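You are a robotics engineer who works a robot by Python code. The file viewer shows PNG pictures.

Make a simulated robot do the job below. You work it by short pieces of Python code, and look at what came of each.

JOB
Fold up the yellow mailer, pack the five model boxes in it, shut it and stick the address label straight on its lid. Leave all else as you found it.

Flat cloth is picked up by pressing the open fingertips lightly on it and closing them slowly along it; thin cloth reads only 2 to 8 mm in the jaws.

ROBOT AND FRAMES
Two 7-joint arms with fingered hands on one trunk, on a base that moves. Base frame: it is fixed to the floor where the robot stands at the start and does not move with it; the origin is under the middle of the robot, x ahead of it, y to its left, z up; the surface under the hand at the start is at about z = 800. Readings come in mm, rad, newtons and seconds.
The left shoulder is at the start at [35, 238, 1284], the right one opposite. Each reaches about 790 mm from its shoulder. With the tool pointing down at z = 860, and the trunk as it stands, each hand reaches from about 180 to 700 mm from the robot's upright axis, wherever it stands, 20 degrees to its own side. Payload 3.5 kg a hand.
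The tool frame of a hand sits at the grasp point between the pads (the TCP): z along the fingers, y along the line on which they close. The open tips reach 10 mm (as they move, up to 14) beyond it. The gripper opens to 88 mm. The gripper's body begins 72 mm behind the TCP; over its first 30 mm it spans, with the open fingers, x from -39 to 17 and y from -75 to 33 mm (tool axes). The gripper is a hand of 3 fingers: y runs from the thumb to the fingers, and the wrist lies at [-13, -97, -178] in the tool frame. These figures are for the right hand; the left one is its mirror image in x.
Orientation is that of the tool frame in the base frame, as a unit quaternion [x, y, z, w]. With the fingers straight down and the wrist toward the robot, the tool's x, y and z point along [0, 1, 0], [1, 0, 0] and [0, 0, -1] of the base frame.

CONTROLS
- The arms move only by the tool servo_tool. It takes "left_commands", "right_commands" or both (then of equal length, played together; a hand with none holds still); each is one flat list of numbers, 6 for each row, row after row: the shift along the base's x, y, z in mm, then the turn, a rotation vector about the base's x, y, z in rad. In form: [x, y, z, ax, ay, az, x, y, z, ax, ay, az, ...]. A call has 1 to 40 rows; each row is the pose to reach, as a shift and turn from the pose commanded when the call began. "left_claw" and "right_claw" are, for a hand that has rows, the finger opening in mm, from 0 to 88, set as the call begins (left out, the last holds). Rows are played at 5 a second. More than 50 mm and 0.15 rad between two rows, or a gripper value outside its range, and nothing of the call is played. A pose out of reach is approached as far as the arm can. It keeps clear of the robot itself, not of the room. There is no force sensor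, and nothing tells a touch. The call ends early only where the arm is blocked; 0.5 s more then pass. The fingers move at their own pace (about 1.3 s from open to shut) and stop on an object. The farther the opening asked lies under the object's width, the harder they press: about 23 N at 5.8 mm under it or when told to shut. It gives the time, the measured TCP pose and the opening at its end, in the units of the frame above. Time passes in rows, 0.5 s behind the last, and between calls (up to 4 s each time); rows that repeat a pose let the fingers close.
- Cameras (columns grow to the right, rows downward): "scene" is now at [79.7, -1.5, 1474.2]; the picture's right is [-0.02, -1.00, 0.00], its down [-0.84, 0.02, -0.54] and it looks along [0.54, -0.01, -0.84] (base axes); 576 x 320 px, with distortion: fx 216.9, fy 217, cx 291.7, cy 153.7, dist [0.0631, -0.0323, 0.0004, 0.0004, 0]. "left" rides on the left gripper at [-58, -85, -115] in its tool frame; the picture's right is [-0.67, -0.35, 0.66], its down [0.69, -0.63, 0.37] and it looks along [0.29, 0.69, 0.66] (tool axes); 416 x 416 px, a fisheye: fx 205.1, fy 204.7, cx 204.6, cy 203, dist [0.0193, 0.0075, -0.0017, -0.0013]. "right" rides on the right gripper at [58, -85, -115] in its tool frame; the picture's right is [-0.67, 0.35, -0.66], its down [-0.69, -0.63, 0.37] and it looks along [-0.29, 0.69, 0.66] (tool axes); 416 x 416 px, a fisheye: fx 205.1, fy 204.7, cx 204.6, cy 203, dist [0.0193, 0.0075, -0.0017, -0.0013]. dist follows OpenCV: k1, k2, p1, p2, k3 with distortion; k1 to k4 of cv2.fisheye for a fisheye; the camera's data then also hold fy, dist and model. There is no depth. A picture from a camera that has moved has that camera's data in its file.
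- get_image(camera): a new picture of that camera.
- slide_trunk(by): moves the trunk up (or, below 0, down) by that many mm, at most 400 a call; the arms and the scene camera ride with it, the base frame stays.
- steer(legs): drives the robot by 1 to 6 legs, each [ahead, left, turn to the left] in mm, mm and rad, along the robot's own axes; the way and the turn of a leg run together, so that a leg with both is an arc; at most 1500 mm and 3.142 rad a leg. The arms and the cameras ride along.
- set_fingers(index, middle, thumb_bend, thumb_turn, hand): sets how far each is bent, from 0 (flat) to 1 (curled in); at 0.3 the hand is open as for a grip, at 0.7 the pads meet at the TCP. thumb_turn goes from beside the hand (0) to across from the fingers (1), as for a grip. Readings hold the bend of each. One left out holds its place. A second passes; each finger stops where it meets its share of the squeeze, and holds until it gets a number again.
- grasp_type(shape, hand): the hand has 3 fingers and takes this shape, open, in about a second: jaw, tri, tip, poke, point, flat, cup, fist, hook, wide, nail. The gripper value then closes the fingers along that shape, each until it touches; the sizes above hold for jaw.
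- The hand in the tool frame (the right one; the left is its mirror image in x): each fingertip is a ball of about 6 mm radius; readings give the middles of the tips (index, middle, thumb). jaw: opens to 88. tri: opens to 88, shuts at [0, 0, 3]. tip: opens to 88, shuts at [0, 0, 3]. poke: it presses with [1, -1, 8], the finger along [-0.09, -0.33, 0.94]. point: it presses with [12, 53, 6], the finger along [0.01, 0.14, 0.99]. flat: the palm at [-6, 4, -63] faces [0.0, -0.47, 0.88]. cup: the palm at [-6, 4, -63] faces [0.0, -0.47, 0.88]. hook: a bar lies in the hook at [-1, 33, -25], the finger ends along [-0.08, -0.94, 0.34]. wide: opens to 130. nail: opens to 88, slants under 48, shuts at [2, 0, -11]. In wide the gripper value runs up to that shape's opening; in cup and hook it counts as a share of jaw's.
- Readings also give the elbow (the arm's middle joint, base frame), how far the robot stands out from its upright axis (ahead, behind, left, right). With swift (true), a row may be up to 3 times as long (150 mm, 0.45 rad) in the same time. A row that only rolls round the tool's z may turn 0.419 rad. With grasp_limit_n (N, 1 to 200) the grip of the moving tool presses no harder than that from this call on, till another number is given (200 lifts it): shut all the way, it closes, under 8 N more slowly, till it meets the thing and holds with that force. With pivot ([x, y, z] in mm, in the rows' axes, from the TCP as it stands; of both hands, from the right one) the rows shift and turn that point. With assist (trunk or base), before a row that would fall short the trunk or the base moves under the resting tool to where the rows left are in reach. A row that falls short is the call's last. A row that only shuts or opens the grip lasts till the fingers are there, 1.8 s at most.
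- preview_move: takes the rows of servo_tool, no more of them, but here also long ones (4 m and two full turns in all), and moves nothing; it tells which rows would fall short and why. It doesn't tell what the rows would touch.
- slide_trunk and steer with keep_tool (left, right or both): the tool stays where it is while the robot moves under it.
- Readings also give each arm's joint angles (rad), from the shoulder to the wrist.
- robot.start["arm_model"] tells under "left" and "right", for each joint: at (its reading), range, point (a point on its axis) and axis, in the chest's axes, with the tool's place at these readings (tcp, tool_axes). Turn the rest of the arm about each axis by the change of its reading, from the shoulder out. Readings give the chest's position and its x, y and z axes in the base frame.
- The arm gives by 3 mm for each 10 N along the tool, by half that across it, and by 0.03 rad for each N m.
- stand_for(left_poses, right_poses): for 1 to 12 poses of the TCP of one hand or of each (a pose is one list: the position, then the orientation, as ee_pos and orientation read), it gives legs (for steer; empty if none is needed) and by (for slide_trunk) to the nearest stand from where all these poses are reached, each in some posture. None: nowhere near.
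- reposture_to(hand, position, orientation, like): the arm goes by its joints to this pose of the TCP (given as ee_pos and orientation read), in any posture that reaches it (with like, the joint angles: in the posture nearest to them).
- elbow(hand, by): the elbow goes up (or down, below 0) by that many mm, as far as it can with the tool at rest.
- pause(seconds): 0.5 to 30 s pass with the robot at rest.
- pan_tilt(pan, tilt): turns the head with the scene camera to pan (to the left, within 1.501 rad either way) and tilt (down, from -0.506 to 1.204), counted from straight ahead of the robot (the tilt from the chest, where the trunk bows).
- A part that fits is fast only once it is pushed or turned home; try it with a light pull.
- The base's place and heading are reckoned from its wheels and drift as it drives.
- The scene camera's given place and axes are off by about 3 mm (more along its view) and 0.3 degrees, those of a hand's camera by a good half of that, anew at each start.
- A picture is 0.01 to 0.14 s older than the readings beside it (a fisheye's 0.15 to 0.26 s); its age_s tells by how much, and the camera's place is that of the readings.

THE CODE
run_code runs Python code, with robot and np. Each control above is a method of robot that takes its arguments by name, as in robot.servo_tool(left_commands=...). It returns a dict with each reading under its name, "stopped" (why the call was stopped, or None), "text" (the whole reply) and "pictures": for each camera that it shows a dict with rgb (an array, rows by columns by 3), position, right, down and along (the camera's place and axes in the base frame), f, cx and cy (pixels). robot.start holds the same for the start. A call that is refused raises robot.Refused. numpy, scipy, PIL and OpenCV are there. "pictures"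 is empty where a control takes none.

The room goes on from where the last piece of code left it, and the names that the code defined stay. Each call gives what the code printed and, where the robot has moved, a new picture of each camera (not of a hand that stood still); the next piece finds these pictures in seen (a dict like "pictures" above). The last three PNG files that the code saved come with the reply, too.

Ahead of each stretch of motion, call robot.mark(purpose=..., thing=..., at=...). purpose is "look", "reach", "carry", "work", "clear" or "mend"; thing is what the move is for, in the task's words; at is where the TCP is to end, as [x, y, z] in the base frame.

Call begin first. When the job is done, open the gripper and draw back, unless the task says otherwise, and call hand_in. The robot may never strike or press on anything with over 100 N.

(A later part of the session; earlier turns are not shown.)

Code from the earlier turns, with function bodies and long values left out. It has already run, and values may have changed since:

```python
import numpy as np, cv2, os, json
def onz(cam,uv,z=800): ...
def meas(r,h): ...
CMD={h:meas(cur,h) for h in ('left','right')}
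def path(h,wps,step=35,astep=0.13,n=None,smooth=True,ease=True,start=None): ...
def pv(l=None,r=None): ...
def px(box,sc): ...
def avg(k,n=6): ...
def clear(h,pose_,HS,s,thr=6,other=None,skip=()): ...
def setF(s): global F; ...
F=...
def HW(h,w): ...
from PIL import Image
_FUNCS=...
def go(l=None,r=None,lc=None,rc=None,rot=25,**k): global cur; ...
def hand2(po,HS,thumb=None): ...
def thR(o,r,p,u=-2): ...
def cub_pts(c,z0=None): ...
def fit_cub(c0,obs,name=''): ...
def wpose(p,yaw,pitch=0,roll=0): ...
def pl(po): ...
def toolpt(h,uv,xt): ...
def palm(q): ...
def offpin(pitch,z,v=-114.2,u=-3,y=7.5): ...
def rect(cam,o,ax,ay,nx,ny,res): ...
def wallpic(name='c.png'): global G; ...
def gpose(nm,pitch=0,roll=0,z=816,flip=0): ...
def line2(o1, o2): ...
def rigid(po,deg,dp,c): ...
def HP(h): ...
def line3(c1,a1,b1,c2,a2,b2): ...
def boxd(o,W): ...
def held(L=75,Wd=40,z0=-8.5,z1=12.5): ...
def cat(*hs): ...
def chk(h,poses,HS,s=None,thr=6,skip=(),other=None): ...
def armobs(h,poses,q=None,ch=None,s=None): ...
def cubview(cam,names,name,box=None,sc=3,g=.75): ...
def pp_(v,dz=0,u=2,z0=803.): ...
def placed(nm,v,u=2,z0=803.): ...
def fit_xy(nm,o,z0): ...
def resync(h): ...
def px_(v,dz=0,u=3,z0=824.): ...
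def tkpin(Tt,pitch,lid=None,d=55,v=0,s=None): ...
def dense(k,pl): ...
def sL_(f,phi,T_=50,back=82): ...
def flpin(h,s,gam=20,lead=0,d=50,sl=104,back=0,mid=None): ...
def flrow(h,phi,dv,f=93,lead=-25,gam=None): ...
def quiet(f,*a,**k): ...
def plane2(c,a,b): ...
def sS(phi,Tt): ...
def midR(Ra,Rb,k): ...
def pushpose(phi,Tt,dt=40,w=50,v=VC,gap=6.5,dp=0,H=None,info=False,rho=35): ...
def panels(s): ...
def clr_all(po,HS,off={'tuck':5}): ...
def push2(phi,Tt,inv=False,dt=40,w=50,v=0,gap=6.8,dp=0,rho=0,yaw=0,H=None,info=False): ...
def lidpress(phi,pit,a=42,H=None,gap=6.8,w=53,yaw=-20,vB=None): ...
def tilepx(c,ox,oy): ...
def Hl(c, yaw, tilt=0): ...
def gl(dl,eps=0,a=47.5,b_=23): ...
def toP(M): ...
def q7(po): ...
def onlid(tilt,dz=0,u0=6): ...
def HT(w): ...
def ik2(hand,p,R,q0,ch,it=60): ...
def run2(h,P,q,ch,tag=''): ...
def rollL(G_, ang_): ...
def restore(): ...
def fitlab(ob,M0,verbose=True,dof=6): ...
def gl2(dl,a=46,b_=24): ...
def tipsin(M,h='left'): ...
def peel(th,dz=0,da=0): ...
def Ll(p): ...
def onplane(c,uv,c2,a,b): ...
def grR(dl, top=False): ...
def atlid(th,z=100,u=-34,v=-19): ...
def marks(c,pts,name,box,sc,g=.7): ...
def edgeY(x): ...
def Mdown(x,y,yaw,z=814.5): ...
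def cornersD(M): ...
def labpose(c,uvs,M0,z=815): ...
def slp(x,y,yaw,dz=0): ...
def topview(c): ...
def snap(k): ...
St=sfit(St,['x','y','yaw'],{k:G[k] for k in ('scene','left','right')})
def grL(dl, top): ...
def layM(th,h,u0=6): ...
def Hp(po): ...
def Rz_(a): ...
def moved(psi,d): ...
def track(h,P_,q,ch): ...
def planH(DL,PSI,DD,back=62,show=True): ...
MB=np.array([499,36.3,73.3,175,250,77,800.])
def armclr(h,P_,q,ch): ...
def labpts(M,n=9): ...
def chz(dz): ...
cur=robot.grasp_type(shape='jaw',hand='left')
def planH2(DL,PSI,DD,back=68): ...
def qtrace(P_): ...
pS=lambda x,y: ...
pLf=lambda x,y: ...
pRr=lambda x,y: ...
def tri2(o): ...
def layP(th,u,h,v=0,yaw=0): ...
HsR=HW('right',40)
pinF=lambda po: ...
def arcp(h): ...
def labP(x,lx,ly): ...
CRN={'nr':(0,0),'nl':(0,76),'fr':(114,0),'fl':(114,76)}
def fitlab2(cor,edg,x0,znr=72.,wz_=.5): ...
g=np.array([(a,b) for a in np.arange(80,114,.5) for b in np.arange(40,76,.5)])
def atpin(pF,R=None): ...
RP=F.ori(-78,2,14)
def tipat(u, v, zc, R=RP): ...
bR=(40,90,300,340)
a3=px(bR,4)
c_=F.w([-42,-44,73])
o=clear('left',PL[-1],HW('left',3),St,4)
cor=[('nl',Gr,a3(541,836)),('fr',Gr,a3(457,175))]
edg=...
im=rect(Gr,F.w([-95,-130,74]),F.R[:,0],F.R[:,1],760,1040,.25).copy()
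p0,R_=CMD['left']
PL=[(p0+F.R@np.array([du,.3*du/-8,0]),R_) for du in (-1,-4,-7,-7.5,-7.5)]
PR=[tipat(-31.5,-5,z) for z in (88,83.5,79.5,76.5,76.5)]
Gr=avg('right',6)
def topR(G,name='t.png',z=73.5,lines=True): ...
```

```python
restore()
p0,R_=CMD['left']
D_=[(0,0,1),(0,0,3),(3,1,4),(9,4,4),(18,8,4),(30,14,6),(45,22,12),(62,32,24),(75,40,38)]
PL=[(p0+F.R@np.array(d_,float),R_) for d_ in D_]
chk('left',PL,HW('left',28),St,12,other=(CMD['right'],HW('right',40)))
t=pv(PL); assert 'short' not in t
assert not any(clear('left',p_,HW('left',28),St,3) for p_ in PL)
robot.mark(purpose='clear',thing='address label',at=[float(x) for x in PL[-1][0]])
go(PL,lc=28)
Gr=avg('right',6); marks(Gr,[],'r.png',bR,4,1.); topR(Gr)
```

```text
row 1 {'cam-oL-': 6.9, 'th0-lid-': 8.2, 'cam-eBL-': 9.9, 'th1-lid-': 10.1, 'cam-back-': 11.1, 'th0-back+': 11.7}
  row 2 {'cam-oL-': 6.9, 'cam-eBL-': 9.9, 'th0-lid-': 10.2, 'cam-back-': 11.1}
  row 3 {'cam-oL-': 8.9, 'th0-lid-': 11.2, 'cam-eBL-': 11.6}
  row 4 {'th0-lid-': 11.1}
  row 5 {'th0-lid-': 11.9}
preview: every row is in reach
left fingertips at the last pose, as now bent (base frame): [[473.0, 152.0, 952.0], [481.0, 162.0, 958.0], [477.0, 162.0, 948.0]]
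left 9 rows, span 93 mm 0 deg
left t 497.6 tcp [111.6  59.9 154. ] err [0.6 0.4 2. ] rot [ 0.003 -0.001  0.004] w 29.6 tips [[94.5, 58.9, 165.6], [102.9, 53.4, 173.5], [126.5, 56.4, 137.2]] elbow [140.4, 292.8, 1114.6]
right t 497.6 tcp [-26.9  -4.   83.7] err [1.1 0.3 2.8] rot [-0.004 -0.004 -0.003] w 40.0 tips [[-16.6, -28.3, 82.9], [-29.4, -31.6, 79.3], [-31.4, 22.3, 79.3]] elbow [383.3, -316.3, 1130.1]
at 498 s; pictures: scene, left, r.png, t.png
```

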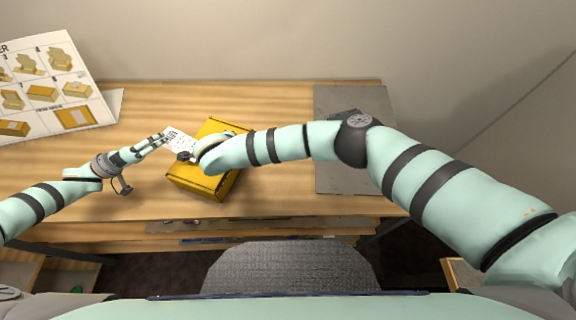

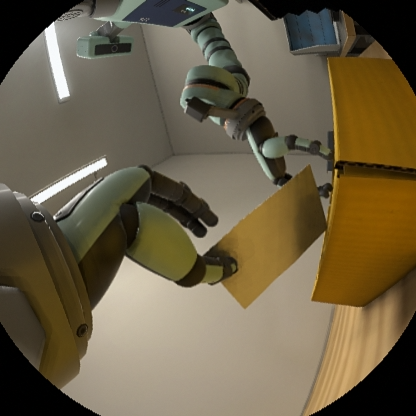

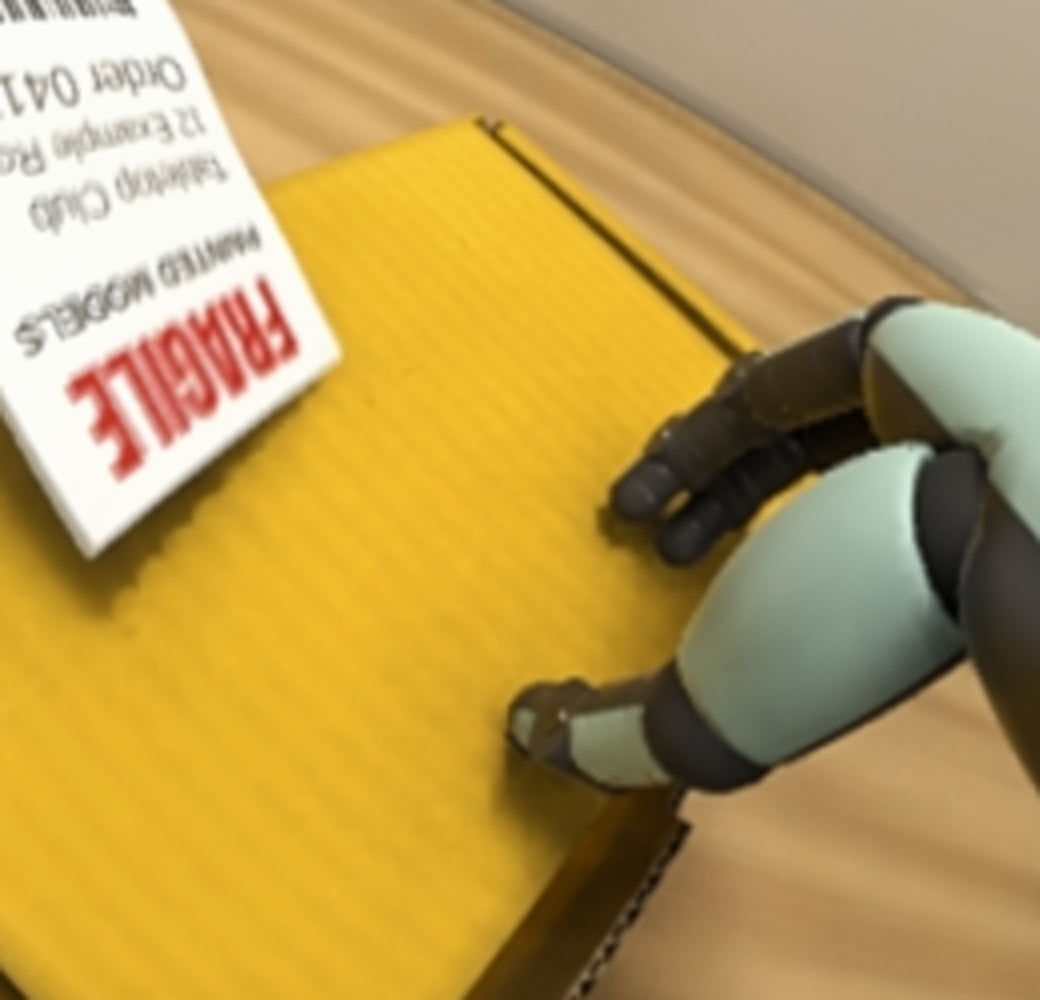

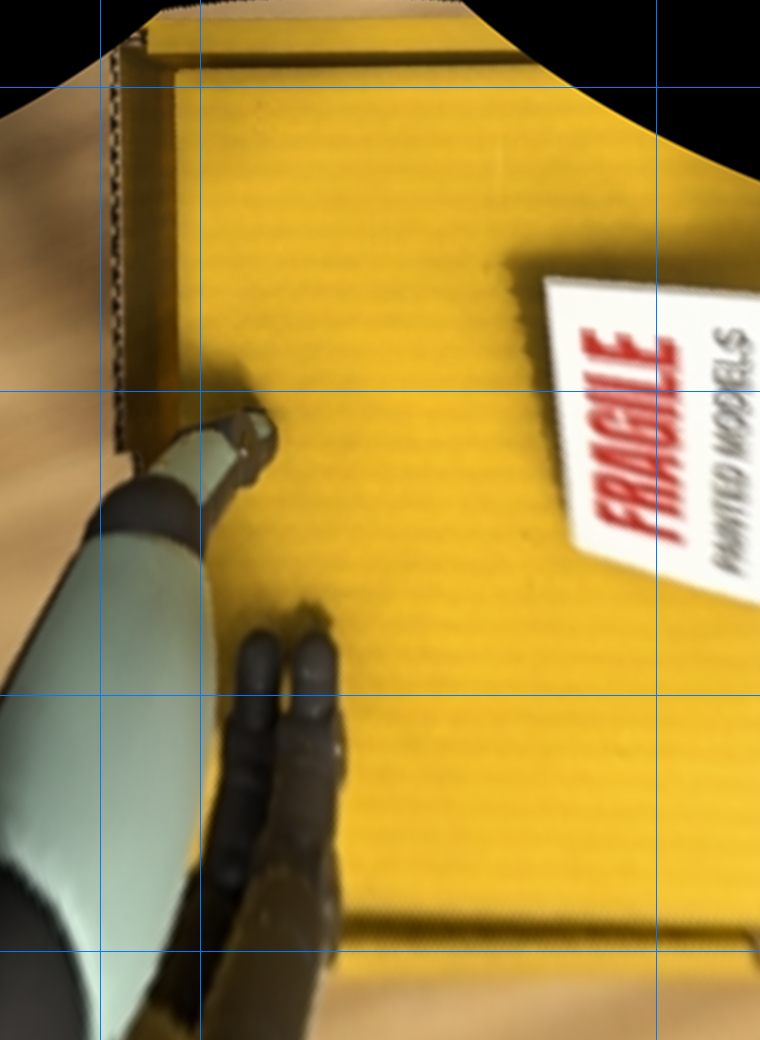

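```python
Gs=avg('scene',6); Gl=avg('left',6); Gr=avg('right',6)
pL_,RL_=meas(cur,'left'); tl=[pL_+RL_@np.array(t_) for t_ in cur['left_fingertips']]
print(cur['left_fingertips'],cur['left_bend'])
marks(Gl,tl,'l.png',(180,150,350,320),6,.6); marks(Gr,tl,'r.png',(0,0,170,250),4,1.); marks(Gs,tl,'s.png',(130,105,250,205),8,1.)
```

```text
[[-4.0, 20.0, 3.2], [8.7, 20.1, 4.3], [0.9, -22.6, 2.7]] [0.57, 0.57, 0.56, 1.0]
at 498 s; pictures: l.png, r.png, s.png
```

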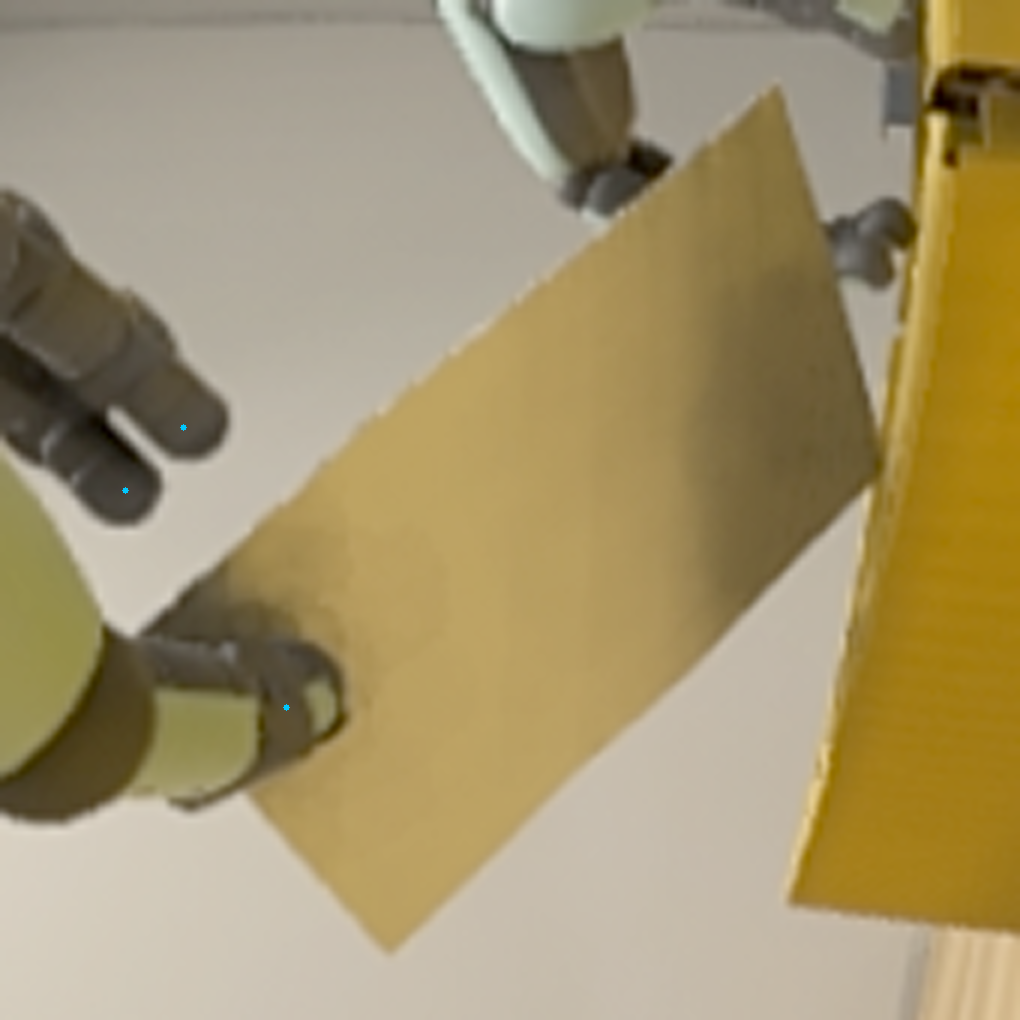

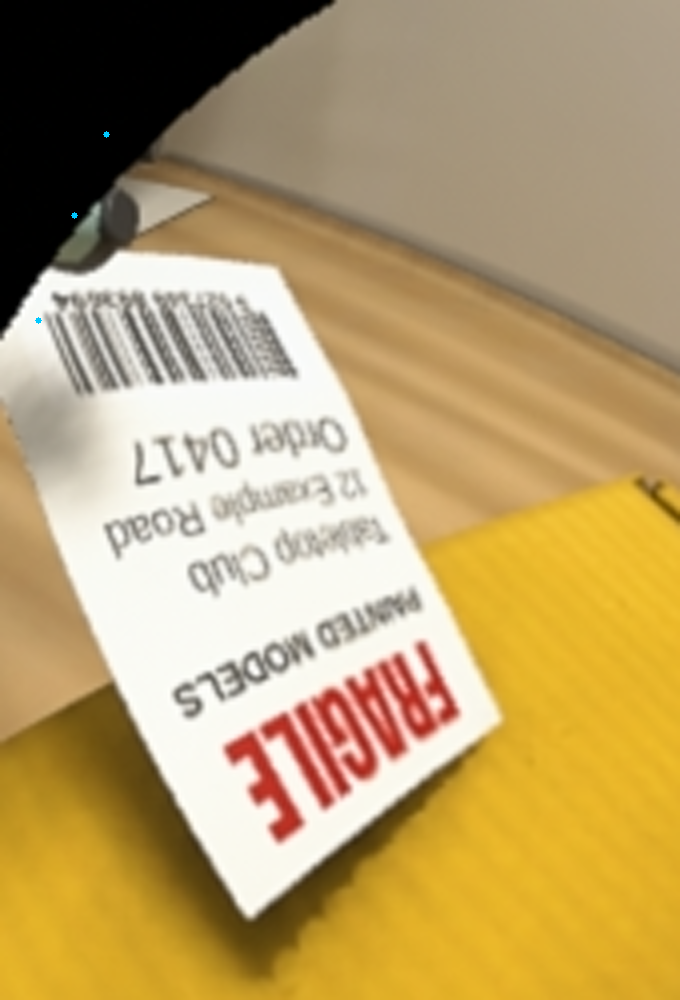

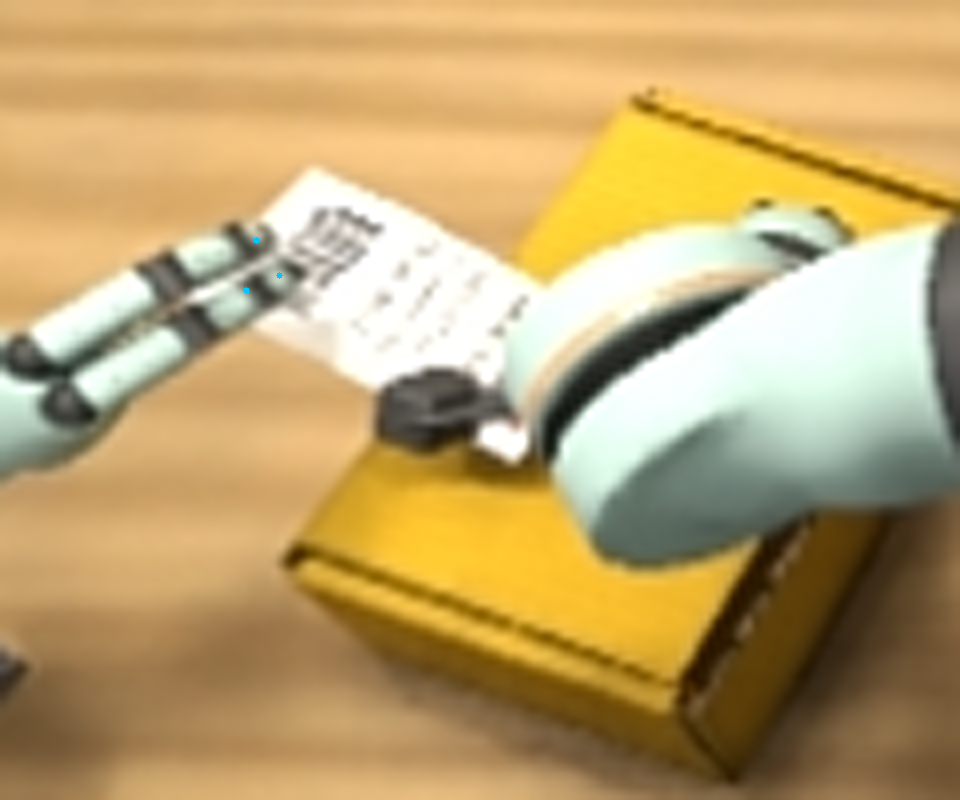

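```python
a1=px((130,105,250,205),8); a2=px((180,150,350,320),6); a3=px((0,0,170,250),4)
obs={'nl':[(Gl,a2(778,84)),(Gr,a3(250,921)),(Gs,a1(519,466))],'nr':[(Gl,a2(884,474)),(Gr,a3(504,718))],'fr':[(Gl,a2(391,956)),(Gr,a3(278,267)),(Gs,a1(314,165))]}
for k,o in obs.items():
    X,r_=tri2(o); print(k,F.l(X).round(1),[float(x) for x in r_])
cor=[(k,c,uv) for k,o in obs.items() for c,uv in o]
edg=[('E',Gl,a2(142,632)),('E',Gl,a2(300,490)),('E',Gl,a2(450,352)),('E',Gl,a2(610,225)),('F',Gl,a2(575,775)),('F',Gl,a2(700,665)),('bar',Gl,a2(246,792)),
     ('E',Gr,a3(5,405)),('E',Gr,a3(60,570)),('E',Gr,a3(135,720)),('F',Gr,a3(355,420)),('F',Gr,a3(428,560)),('bar',Gr,a3(120,252))]
xl=fitlab2(cor,edg,np.array([45,-5,76,2,35,8,0,0.]),wz_=0)
g=np.array([(a,b) for a in np.arange(70,114.1,.5) for b in np.arange(35,76.1,.5)]); W=labP(xl,g[:,0],g[:,1]); i=np.linalg.norm(W-tl[2],axis=1).argmin()
print('thumb on label',g[i],'dist',np.linalg.norm(W[i]-tl[2]).round(1),'dir in tool',(RL_.T@(W[i]-tl[2])).round(1),{k:F.l(labP(xl,*v)[0]).round(1).tolist() for k,v in CRN.items()})
```

```text
nl [30.4 66.3 95.8] [1.5, 1.3, 0.8]
nr [46.8 -5.4 76.1] [0.4, 0.7]
fr [145.   -0.4 130.5] [0.2, 0.8, 0.2]
nr [46.1 -5.7 75.3] yaw 2.2 slope 31.5 roll 19.3 bends -0.5 -7.1 rms 0.62
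thumb on label [104.  59.] dist 6.5 dir in tool [2.6 5.8 1.4] {'nr': [46.1, -5.7, 75.3], 'nl': [30.2, 65.4, 96.6], 'fr': [145.5, -0.1, 130.4], 'fl': [129.6, 71.0, 151.8]}
at 498 s; pictures: none, as the robot has not moved
```

```python
restore()
RW2=RP
W4=(F.w([-108,6,150]),RW2)
PR=path('right',[tipat(-34,-4,98),tipat(-70,1,130),W4],step=24)
p0,R_=CMD['left']; n_=len(PR)
PL=[(p0+F.R@np.array([3.,0,3.])*min(1,(i+1)/4),R_) for i in range(n_)]
t=pv(PL,PR); assert 'short' not in t
robot.mark(purpose='mend',thing='address label',at=[float(x) for x in PL[-1][0]])
go(PL,PR,lc=0,grasp_limit_n=5)
print(cur['left_fingertips'],cur['left_bend'])
Gs=avg('scene',6); Gl=avg('left',6); Gr=avg('right',6)
marks(Gl,[],'l.png',(180,130,370,320),5,.6); marks(Gr,[],'r.png',(0,60,220,320),4,1.); marks(Gs,[],'s.png',(130,105,270,210),7,1.)
```

```text
preview: every row is in reach
left fingertips at the last pose, as now bent (base frame): [[470.0, 145.0, 967.0], [478.0, 153.0, 975.0], [481.0, 175.0, 939.0]]
right fingertips at the last pose, as now bent (base frame): [[488.0, -62.0, 949.0], [486.0, -76.0, 946.0], [435.0, -62.0, 946.0]]
left 6 rows, span 4 mm 0 deg
right 6 rows, span 106 mm 0 deg
left t 499.8 tcp [113.6  58.4 156.4] err [-0.4 -1.   1.4] rot [0.003 0.    0.003] w 5.4 tips [[108.7, 58.5, 154.0], [118.5, 52.9, 162.3], [121.3, 57.3, 146.9]] elbow [135.3, 295.4, 1116.9]
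right t 499.8 tcp [-108.4    7.2  151.5] err [-0.4  1.2  1.5] rot [-0.003 -0.004 -0.005] w 40.3 tips [[-98.2, -17.1, 150.7], [-111.0, -20.4, 147.1], [-112.8, 33.5, 147.1]] elbow [418.9, -388.8, 1148.1]
[[-4.9, 1.5, 1.8], [9.1, 0.9, 2.5], [-0.3, -12.2, 0.9]] [0.72, 0.72, 0.62, 1.0]
at 500 s; pictures: scene, right, left, l.png, r.png, s.png
```

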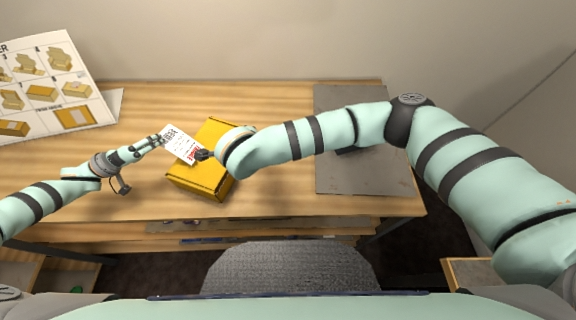

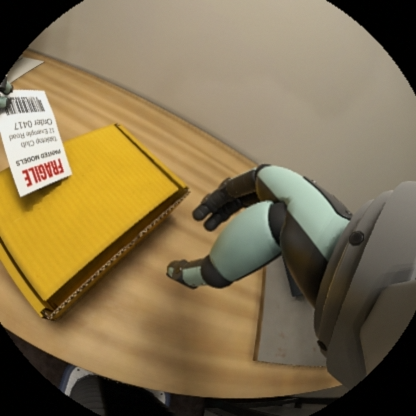

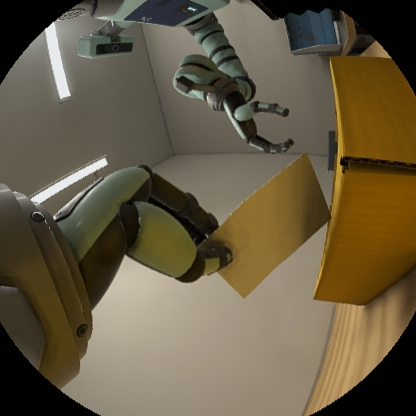

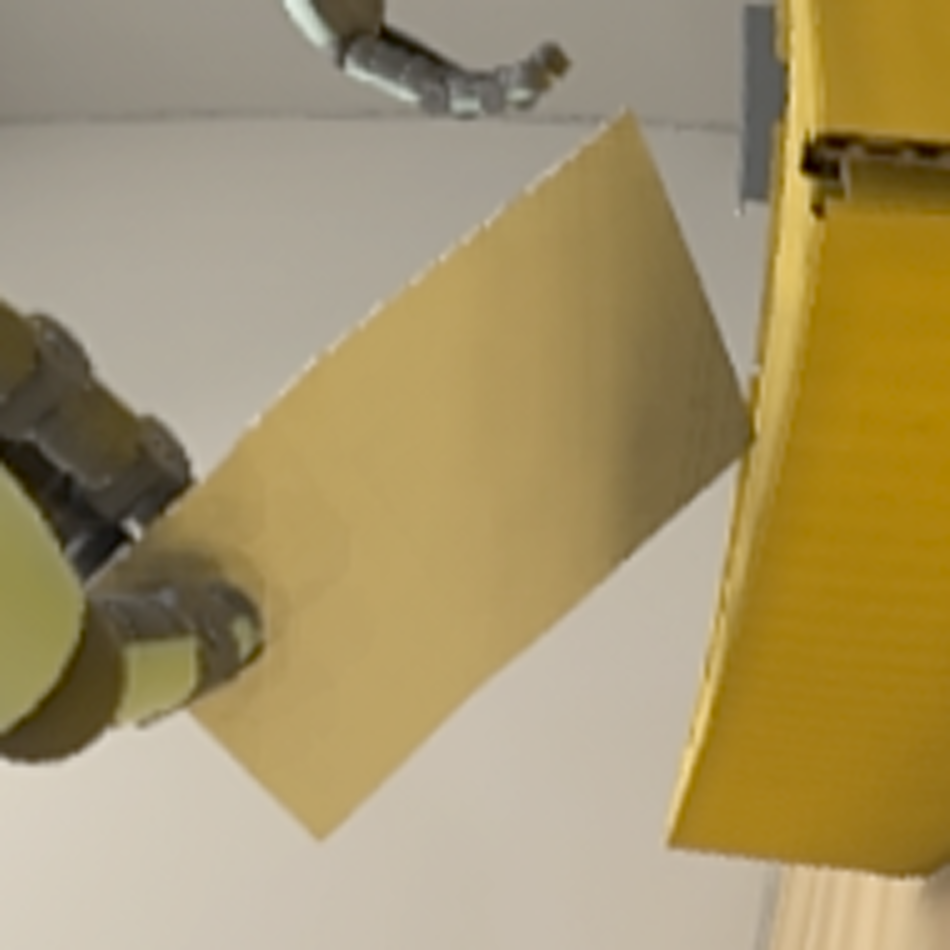

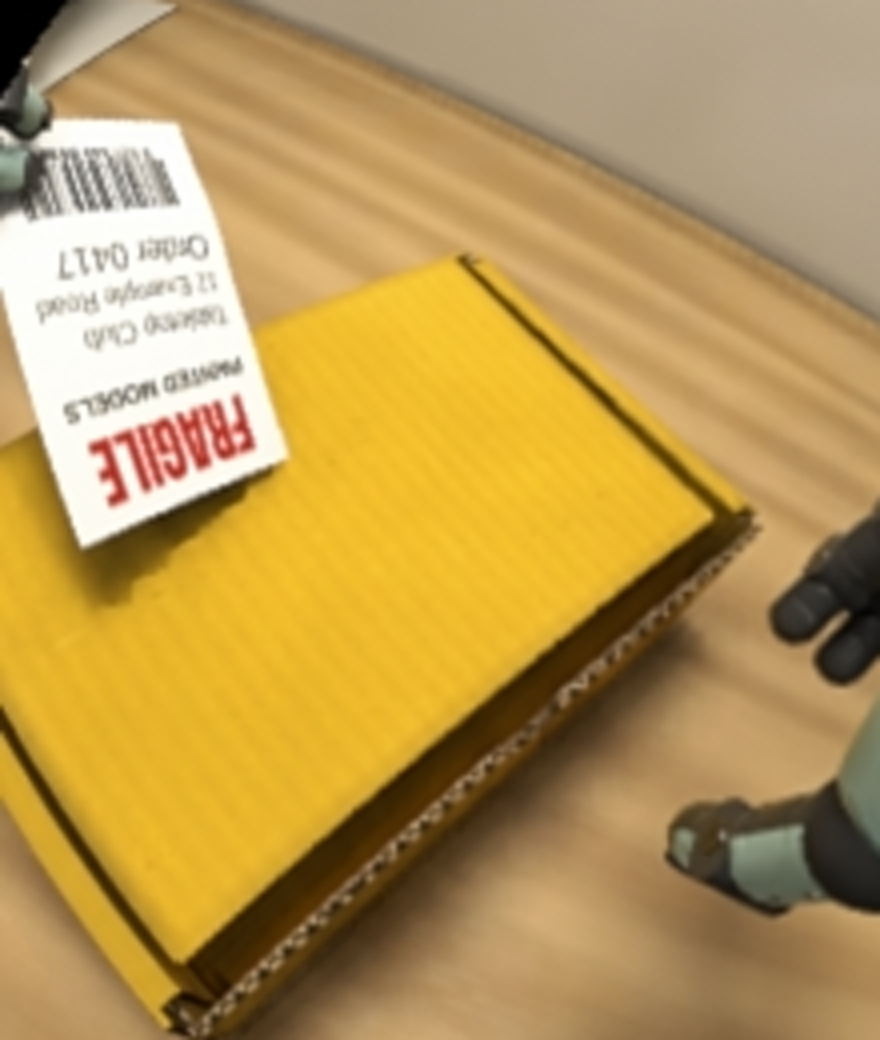

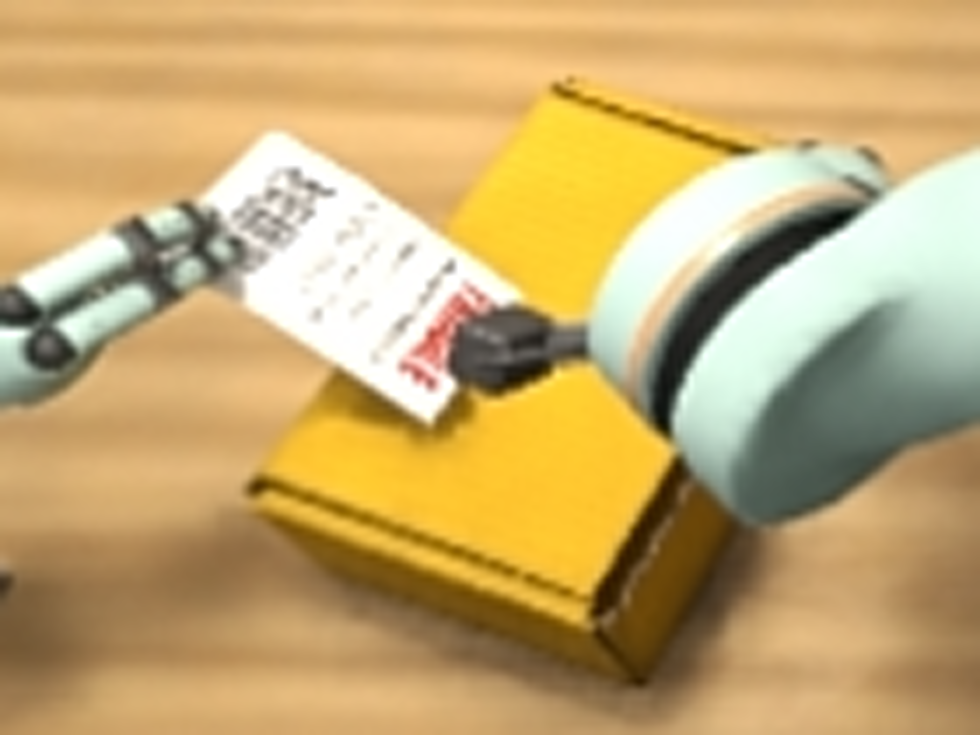

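```python
a1=px((130,105,270,210),7); a2=px((180,130,370,320),5); a3=px((0,60,220,320),4)
obs={'nl':[(Gl,a2(630,107)),(Gr,a3(83,550)),(Gs,a1(432,428))],'nr':[(Gl,a2(757,438)),(Gr,a3(288,458))],'fr':[(Gl,a2(321,842)),(Gr,a3(179,122)),(Gs,a1(277,127))]}
for k,o in obs.items():
    X,r_=tri2(o); print(k,F.l(X).round(1),[float(x) for x in r_])
cor=[(k,c,uv) for k,o in obs.items() for c,uv in o]
edg=[('E',Gl,a2(90,582)),('E',Gl,a2(200,478)),('E',Gl,a2(320,355)),('E',Gl,a2(480,228)),('F',Gl,a2(478,690)),('F',Gl,a2(620,565)),('bar',Gl,a2(190,712)),
     ('E',Gr,a3(0,290)),('E',Gr,a3(40,430)),('F',Gr,a3(215,218)),('F',Gr,a3(253,335)),('bar',Gr,a3(60,118))]
xl=fitlab2(cor,edg,np.array([45,-5,76,2,35,20,0,0.]),wz_=0)
pL_,RL_=meas(cur,'left'); tl=[pL_+RL_@np.array(t_) for t_ in cur['left_fingertips']]
def onlab(xl,p):
    g=np.array([(a,b) for a in np.arange(60,130.1,.5) for b in np.arange(30,90.1,.5)]); W=labP(xl,g[:,0],g[:,1]); i=np.linalg.norm(W-p,axis=1).argmin(); return g[i].tolist(),float(np.linalg.norm(W[i]-p).round(1))
print([onlab(xl,p) for p in tl])
for z in (72,74):
    print(z,'lid corners (right cam)',[F.l(onz(Gr,a3(*xy),800+z)).round(1)[:2].tolist() for xy in ((183,965),(712,516),(460,257))])
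    print('  near gap',[F.l(onz(Gr,a3(*xy),800+z)).round(1)[:2].tolist() for xy in ((2,712),(85,838),(170,962))],'far gap',[F.l(onz(Gr,a3(*xy),800+z)).round(1)[:2].tolist() for xy in ((470,265),(600,395),(720,505))])
    print('  scene corners',[F.l(onz(Gs,a1(*xy),800+z)).round(1)[:2].tolist() for xy in ((592,603),(258,478),(552,92))])
```

```text
nl [31.4 77.6 99.3] [1.5, 1.5, 1.1]
nr [44.5  6.8 74.8] [0.0, 0.0]
fr [140.1  -2.3 137.3] [0.9, 1.6, 1.1]
nr [43.9  6.1 74.6] yaw -6.6 slope 37.5 roll 25.1 bends -4.3 -7.3 rms 0.66
[([94.0, 65.5], 6.2), ([106.5, 61.5], 10.9), ([102.0, 60.0], 4.6)]
72 lid corners (right cam) [[-52.6, 111.8], [-49.1, -99.9], [102.3, -106.9]]
  near gap [[24.7, 114.1], [-15.2, 112.6], [-50.2, 113.7]] far gap [[96.2, -107.5], [13.6, -105.2], [-47.6, -106.6]]
  scene corners [[-55.3, 115.5], [98.5, 115.5], [99.5, -103.7]]
74 lid corners (right cam) [[-53.0, 111.6], [-49.6, -98.0], [100.3, -104.8]]
  near gap [[23.4, 113.9], [-16.0, 112.4], [-50.6, 113.6]] far gap [[94.2, -105.5], [12.5, -103.2], [-48.1, -104.6]]
  scene corners [[-56.3, 116.0], [96.9, 116.0], [98.0, -102.4]]
at 500 s; pictures: none, as the robot has not moved
```

```python
restore()
Fold=F; c_=F.w([17.5,5.5,0]); St=dict(St,x=float(c_[0]),y=float(c_[1]),yaw=St['yaw']+.6); setF(St); _FUNCS.update({k:globals()[k] for k in _FUNCS if k=='F'})
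MB[:3]=[St['x'],St['y'],St['yaw']]
print(St['x'],St['y'],St['yaw'])
p0,R_=CMD['left']; pc=pinF(CMD['left']); pm=pinF(meas(cur,'left')); print(pc.round(1))
Rn=Rz_(4)@R_
def atpin(pF,R=None):
    R=CMD['left'][1] if R is None else R; return (F.w(np.array(pF,float))-R@np.array([1,-1,2.3]),R)
wps=[atpin(pc+[-2,-1,22],R_),atpin([60,38,192],midR(R_,Rn,.5)),atpin([14,22,188],Rn)]
PL=path('left',wps,step=18)
chk('left',PL,HW('left',3),St,20,other=(CMD['right'],HW('right',40)))
t=pv(PL); assert 'short' not in t
robot.mark(purpose='mend',thing='address label',at=[float(x) for x in PL[-1][0]])
go(PL)
print(cur['left_fingertips'],cur['left_bend'])
Gs=avg('scene',6); Gl=avg('left',6); Gr=avg('right',6)
marks(Gl,[],'l.png',(180,130,370,320),5,.6); marks(Gr,[],'r.png',(0,60,220,320),4,1.); marks(Gs,[],'s.png',(130,105,270,210),7,1.)
```

```text
498.78973445115423 54.65702513846776 73.85630952037256
[ 97.7  50.4 154.4]
preview: every row is in reach
left fingertips at the last pose, as now bent (base frame): [[478.0, 69.0, 986.0], [485.0, 78.0, 994.0], [482.0, 81.0, 980.0]]
left 8 rows, span 95 mm 4 deg
left t 501.8 tcp [ 12.2  24.1 190.1] err [-0.9 -0.4  1.5] rot [0.003 0.005 0.005] w 4.3 tips [[9.1, 24.7, 187.2], [18.4, 19.7, 194.1], [19.9, 23.5, 180.6]] elbow [117.7, 298.1, 1123.7]
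right t 501.8 tcp [-126.2    2.9  151.3] err [-0.8  1.1  1.3] rot [-0.004 -0.004 -0.005] w 40.3 tips [[-116.3, -21.5, 150.5], [-129.1, -24.7, 146.9], [-130.4, 29.2, 146.9]] elbow [418.9, -388.8, 1148.1]
[[-4.2, -0.1, 0.8], [8.3, -1.1, 2.0], [-0.3, -12.2, 0.9]] [0.72, 0.72, 0.62, 1.0]
at 502 s; pictures: scene, left, l.png, r.png, s.png
```

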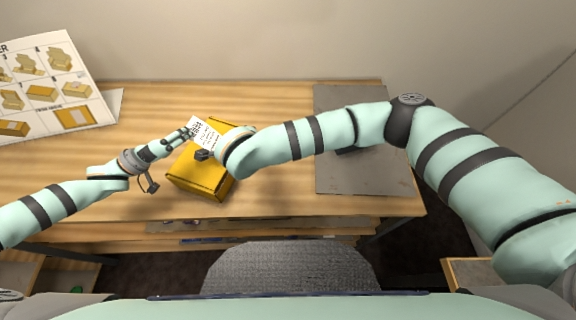

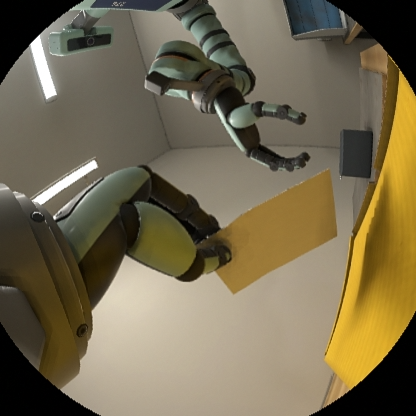

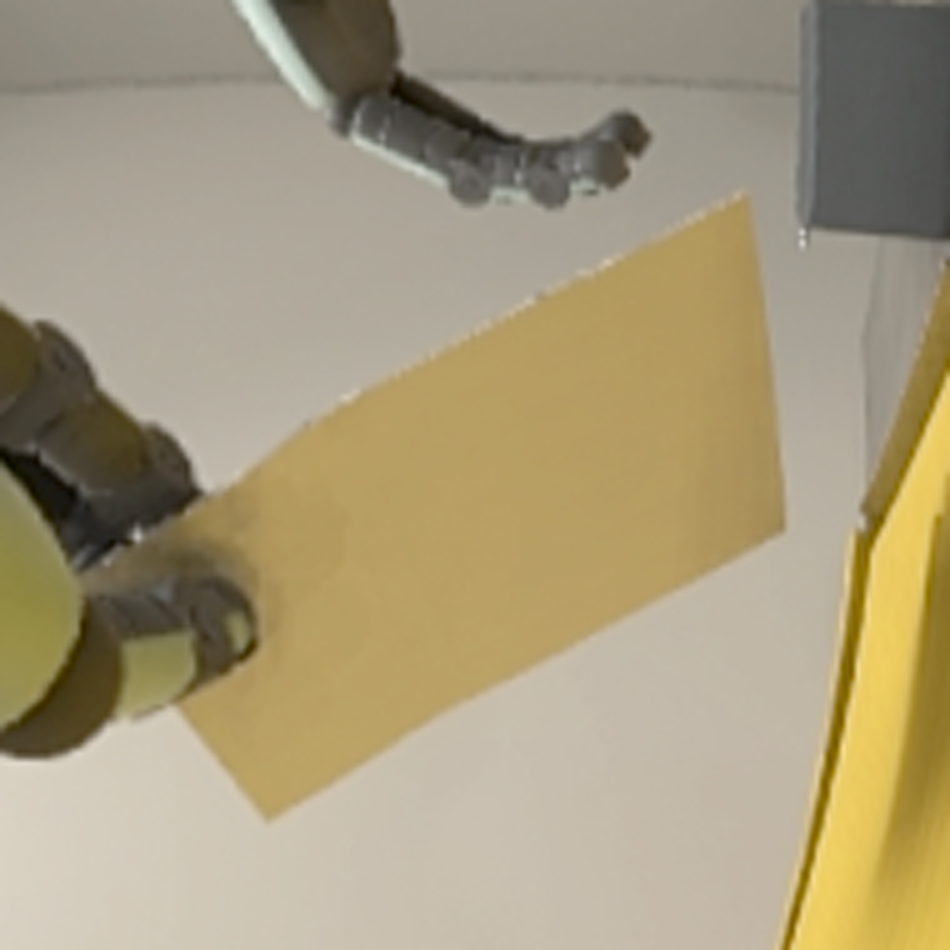

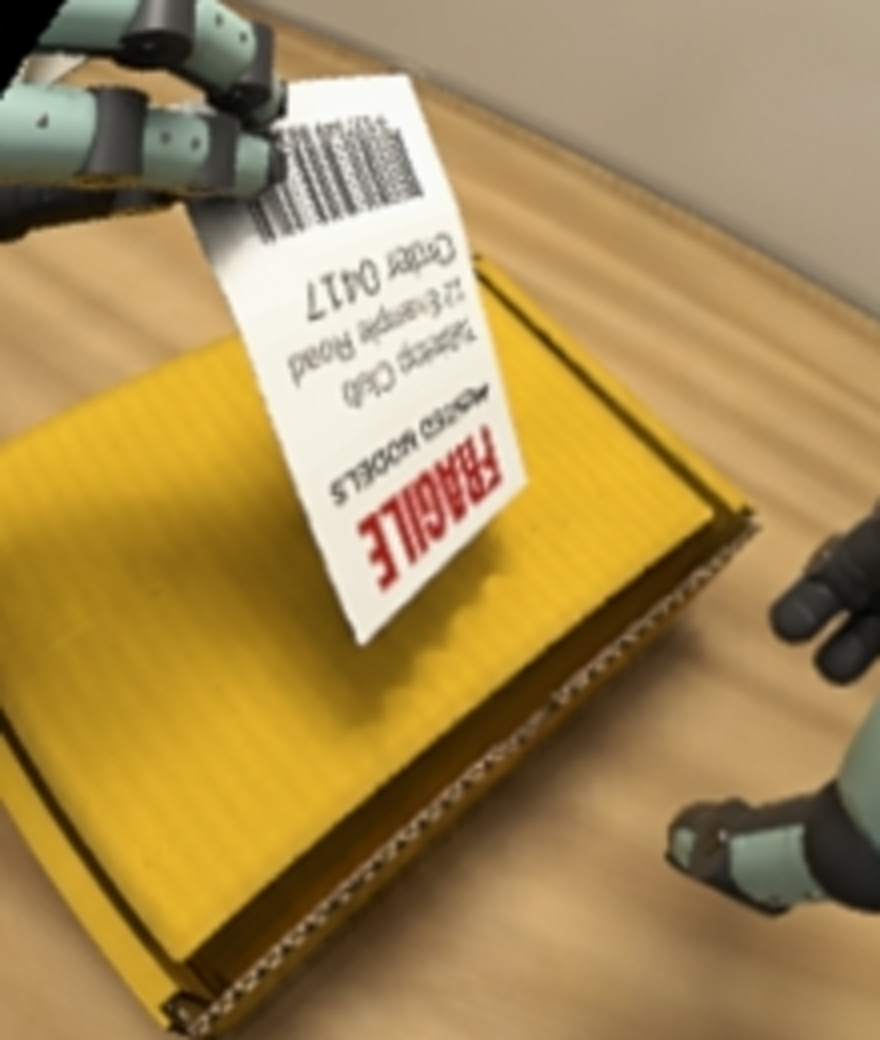

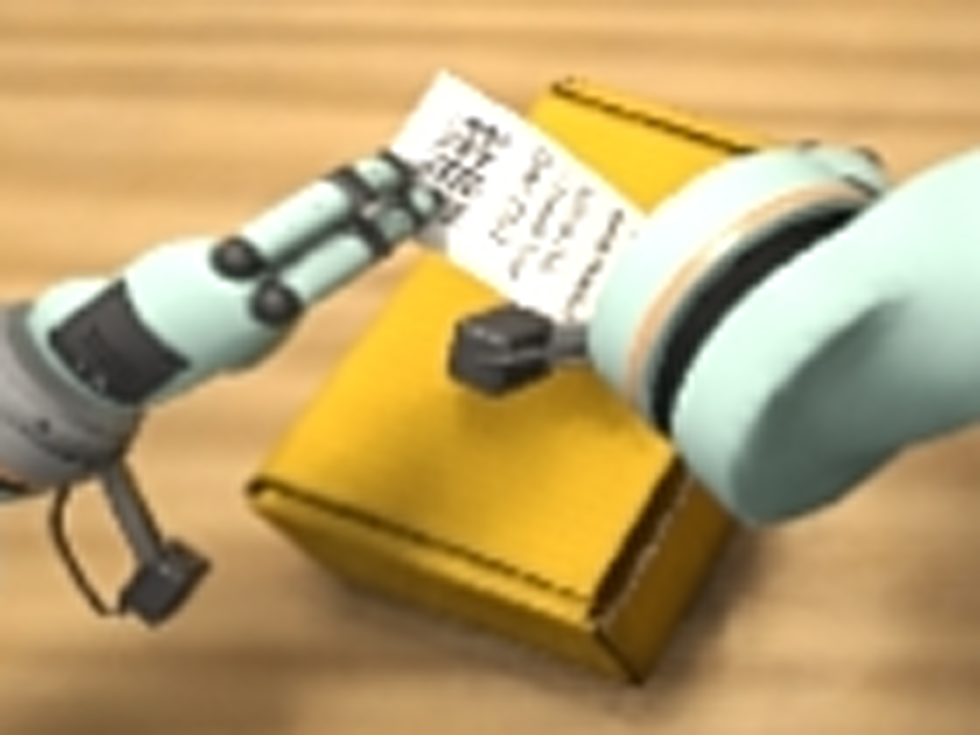

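```python
obs={'nl':[(Gl,a2(747,190)),(Gr,a3(361,646))],'nr':[(Gl,a2(786,531)),(Gr,a3(527,484))],'fr':[(Gl,a2(268,824)),(Gr,a3(408,72)),(Gs,a1(442,66))]}
for k,o in obs.items():
    X,r_=tri2(o); print(k,F.l(X).round(1),[float(x) for x in r_])
cor=[(k,c,uv) for k,o in obs.items() for c,uv in o]
edg=[('E',Gl,a2(85,572)),('E',Gl,a2(215,494)),('E',Gl,a2(345,399)),('E',Gl,a2(540,294)),('F',Gl,a2(445,714)),('F',Gl,a2(620,622)),('bar',Gl,a2(180,710)),
     ('E',Gr,a3(184,205)),('E',Gr,a3(240,335)),('E',Gr,a3(300,490)),('F',Gr,a3(460,212)),('F',Gr,a3(492,345)),('bar',Gr,a3(285,81))]
xl=fitlab2(cor,edg,np.array([-45,-35,105,2,45,20,0,-10.]),wz_=0)
pL_,RL_=meas(cur,'left'); tl=[pL_+RL_@np.array(t_) for t_ in cur['left_fingertips']]
print([onlab(xl,p) for p in tl],{k:F.l(labP(xl,*v)[0]).round(1).tolist() for k,v in CRN.items()},[F.l(p).round(1) for p in tl])
```

```text
nl [-53.2  35.9 114.8] [0.6, 0.6]
nr [-35.7 -36.2 100.3] [0.4, 0.5]
fr [ 42.9 -35.3 182. ] [1.7, 1.4, 0.4]
nr [-36.3 -36.6 100.1] yaw -1.2 slope 51.5 roll 17.9 bends -5.5 -7.5 rms 1.08
[([94.5, 65.0], 7.7), ([106.0, 59.5], 8.8), ([99.0, 60.5], 3.4)] {'nr': [-36.3, -36.6, 100.1], 'nl': [-53.1, 36.1, 114.6], 'fr': [43.1, -34.5, 181.2], 'fl': [26.3, 38.2, 195.7]} [array([  9.1,  24.7, 187.2]), array([ 18.4,  19.7, 194.1]), array([ 19.9,  23.5, 180.6])]
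at 502 s; pictures: none, as the robot has not moved
```

```python
restore()
R_=CMD['left'][1]; Rn=Rz_(-4.3)@R_
PL=[atpin(p,midR(R_,Rn,k)) for p,k in (((11,21.5,184),.25),((6,20.5,175),.65),((3.5,20,165),1),((7,20.5,157),1),((15,21.5,148),1),((23,22.5,139),1),((30,23.5,129),1),((35,24,120),1),((37.5,24,115),1))]
W0=CMD['right']; hov=tipat(-26,1,106,RP)
PR=[W0]*3+path('right',[tipat(-68,1,130),hov],n=8); PL=PL+[PL[-1]]*(len(PR)-len(PL))
chk('left',PL,HW('left',3),St,10,other=lambda i:(PR[i],HW('right',40)))
def simlab(pf):
    a_=np.array([-51,-37,73.5]); e=np.array(pf)-[a_[0],pf[1],a_[2]]; e/=np.linalg.norm(e)
    return np.array([F.w(a_+e*s+[0,v,0]) for s in np.arange(0,115,4) for v in np.arange(0,77,4)])
print('right-label',[int((np.linalg.norm((HsR[0]@b[1].T+b[0])[:,None]-simlab(pinF(a_))[None],axis=-1).min(1)-HsR[1]).min()) for a_,b in zip(PL,PR)])
t=pv(PL,PR); assert 'short' not in t
robot.mark(purpose='carry',thing='address label',at=[float(x) for x in PL[-1][0]])
go(PL,PR)
Gr=avg('right',6); marks(Gr,[],'r.png',bR,4,1.)
def topR(G,name='t.png',z=73.5,us=(-69,-51,63),vs=(-108,-38,38,108)):
    im=rect(G,F.w([-95,-130,z]),F.R[:,0],F.R[:,1],760,1040,.25).copy()
    for u in us: cv2.line(im,(int((u+95)*4),0),(int((u+95)*4),1039),(0,120,255),1)
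    for v in vs: cv2.line(im,(0,int((v+130)*4)),(759,int((v+130)*4)),(0,120,255),1)
    Image.fromarray(im[::-1]).save(name)
topR(Gr)
```

```text
row 4 {'cam-oL-': 9.4}
  row 5 {'cam-oL-': 9.5}
right-label [86, 86, 87, 82, 71, 60, 50, 41, 30, 16, 9]
preview: every row is in reach
left fingertips at the last pose, as now bent (base frame): [[482.0, 93.0, 912.0], [490.0, 102.0, 921.0], [487.0, 104.0, 907.0]]
right fingertips at the last pose, as now bent (base frame): [[517.0, 37.0, 910.0], [516.0, 23.0, 906.0], [464.0, 37.0, 907.0]]
left 11 rows, span 77 mm 4 deg
right 11 rows, span 110 mm 0 deg
left t 504.3 tcp [ 35.5  25.8 115.6] err [-1.4 -0.8  0. ] rot [0.006 0.001 0.001] w 4.3 tips [[32.4, 26.6, 112.7], [41.3, 20.8, 119.6], [43.1, 24.6, 106.1]] elbow [150.5, 270.5, 1081.4]
right t 504.3 tcp [-22.1   0.9 111. ] err [ 0.4 -0.7  0.6] rot [-0.001 -0.    -0.004] w 40.3 tips [[-12.1, -23.5, 110.1], [-25.0, -26.7, 106.6], [-26.3, 27.2, 106.6]] elbow [380.9, -294.2, 1150.4]
at 504 s; pictures: scene, right, left, r.png, t.png
```

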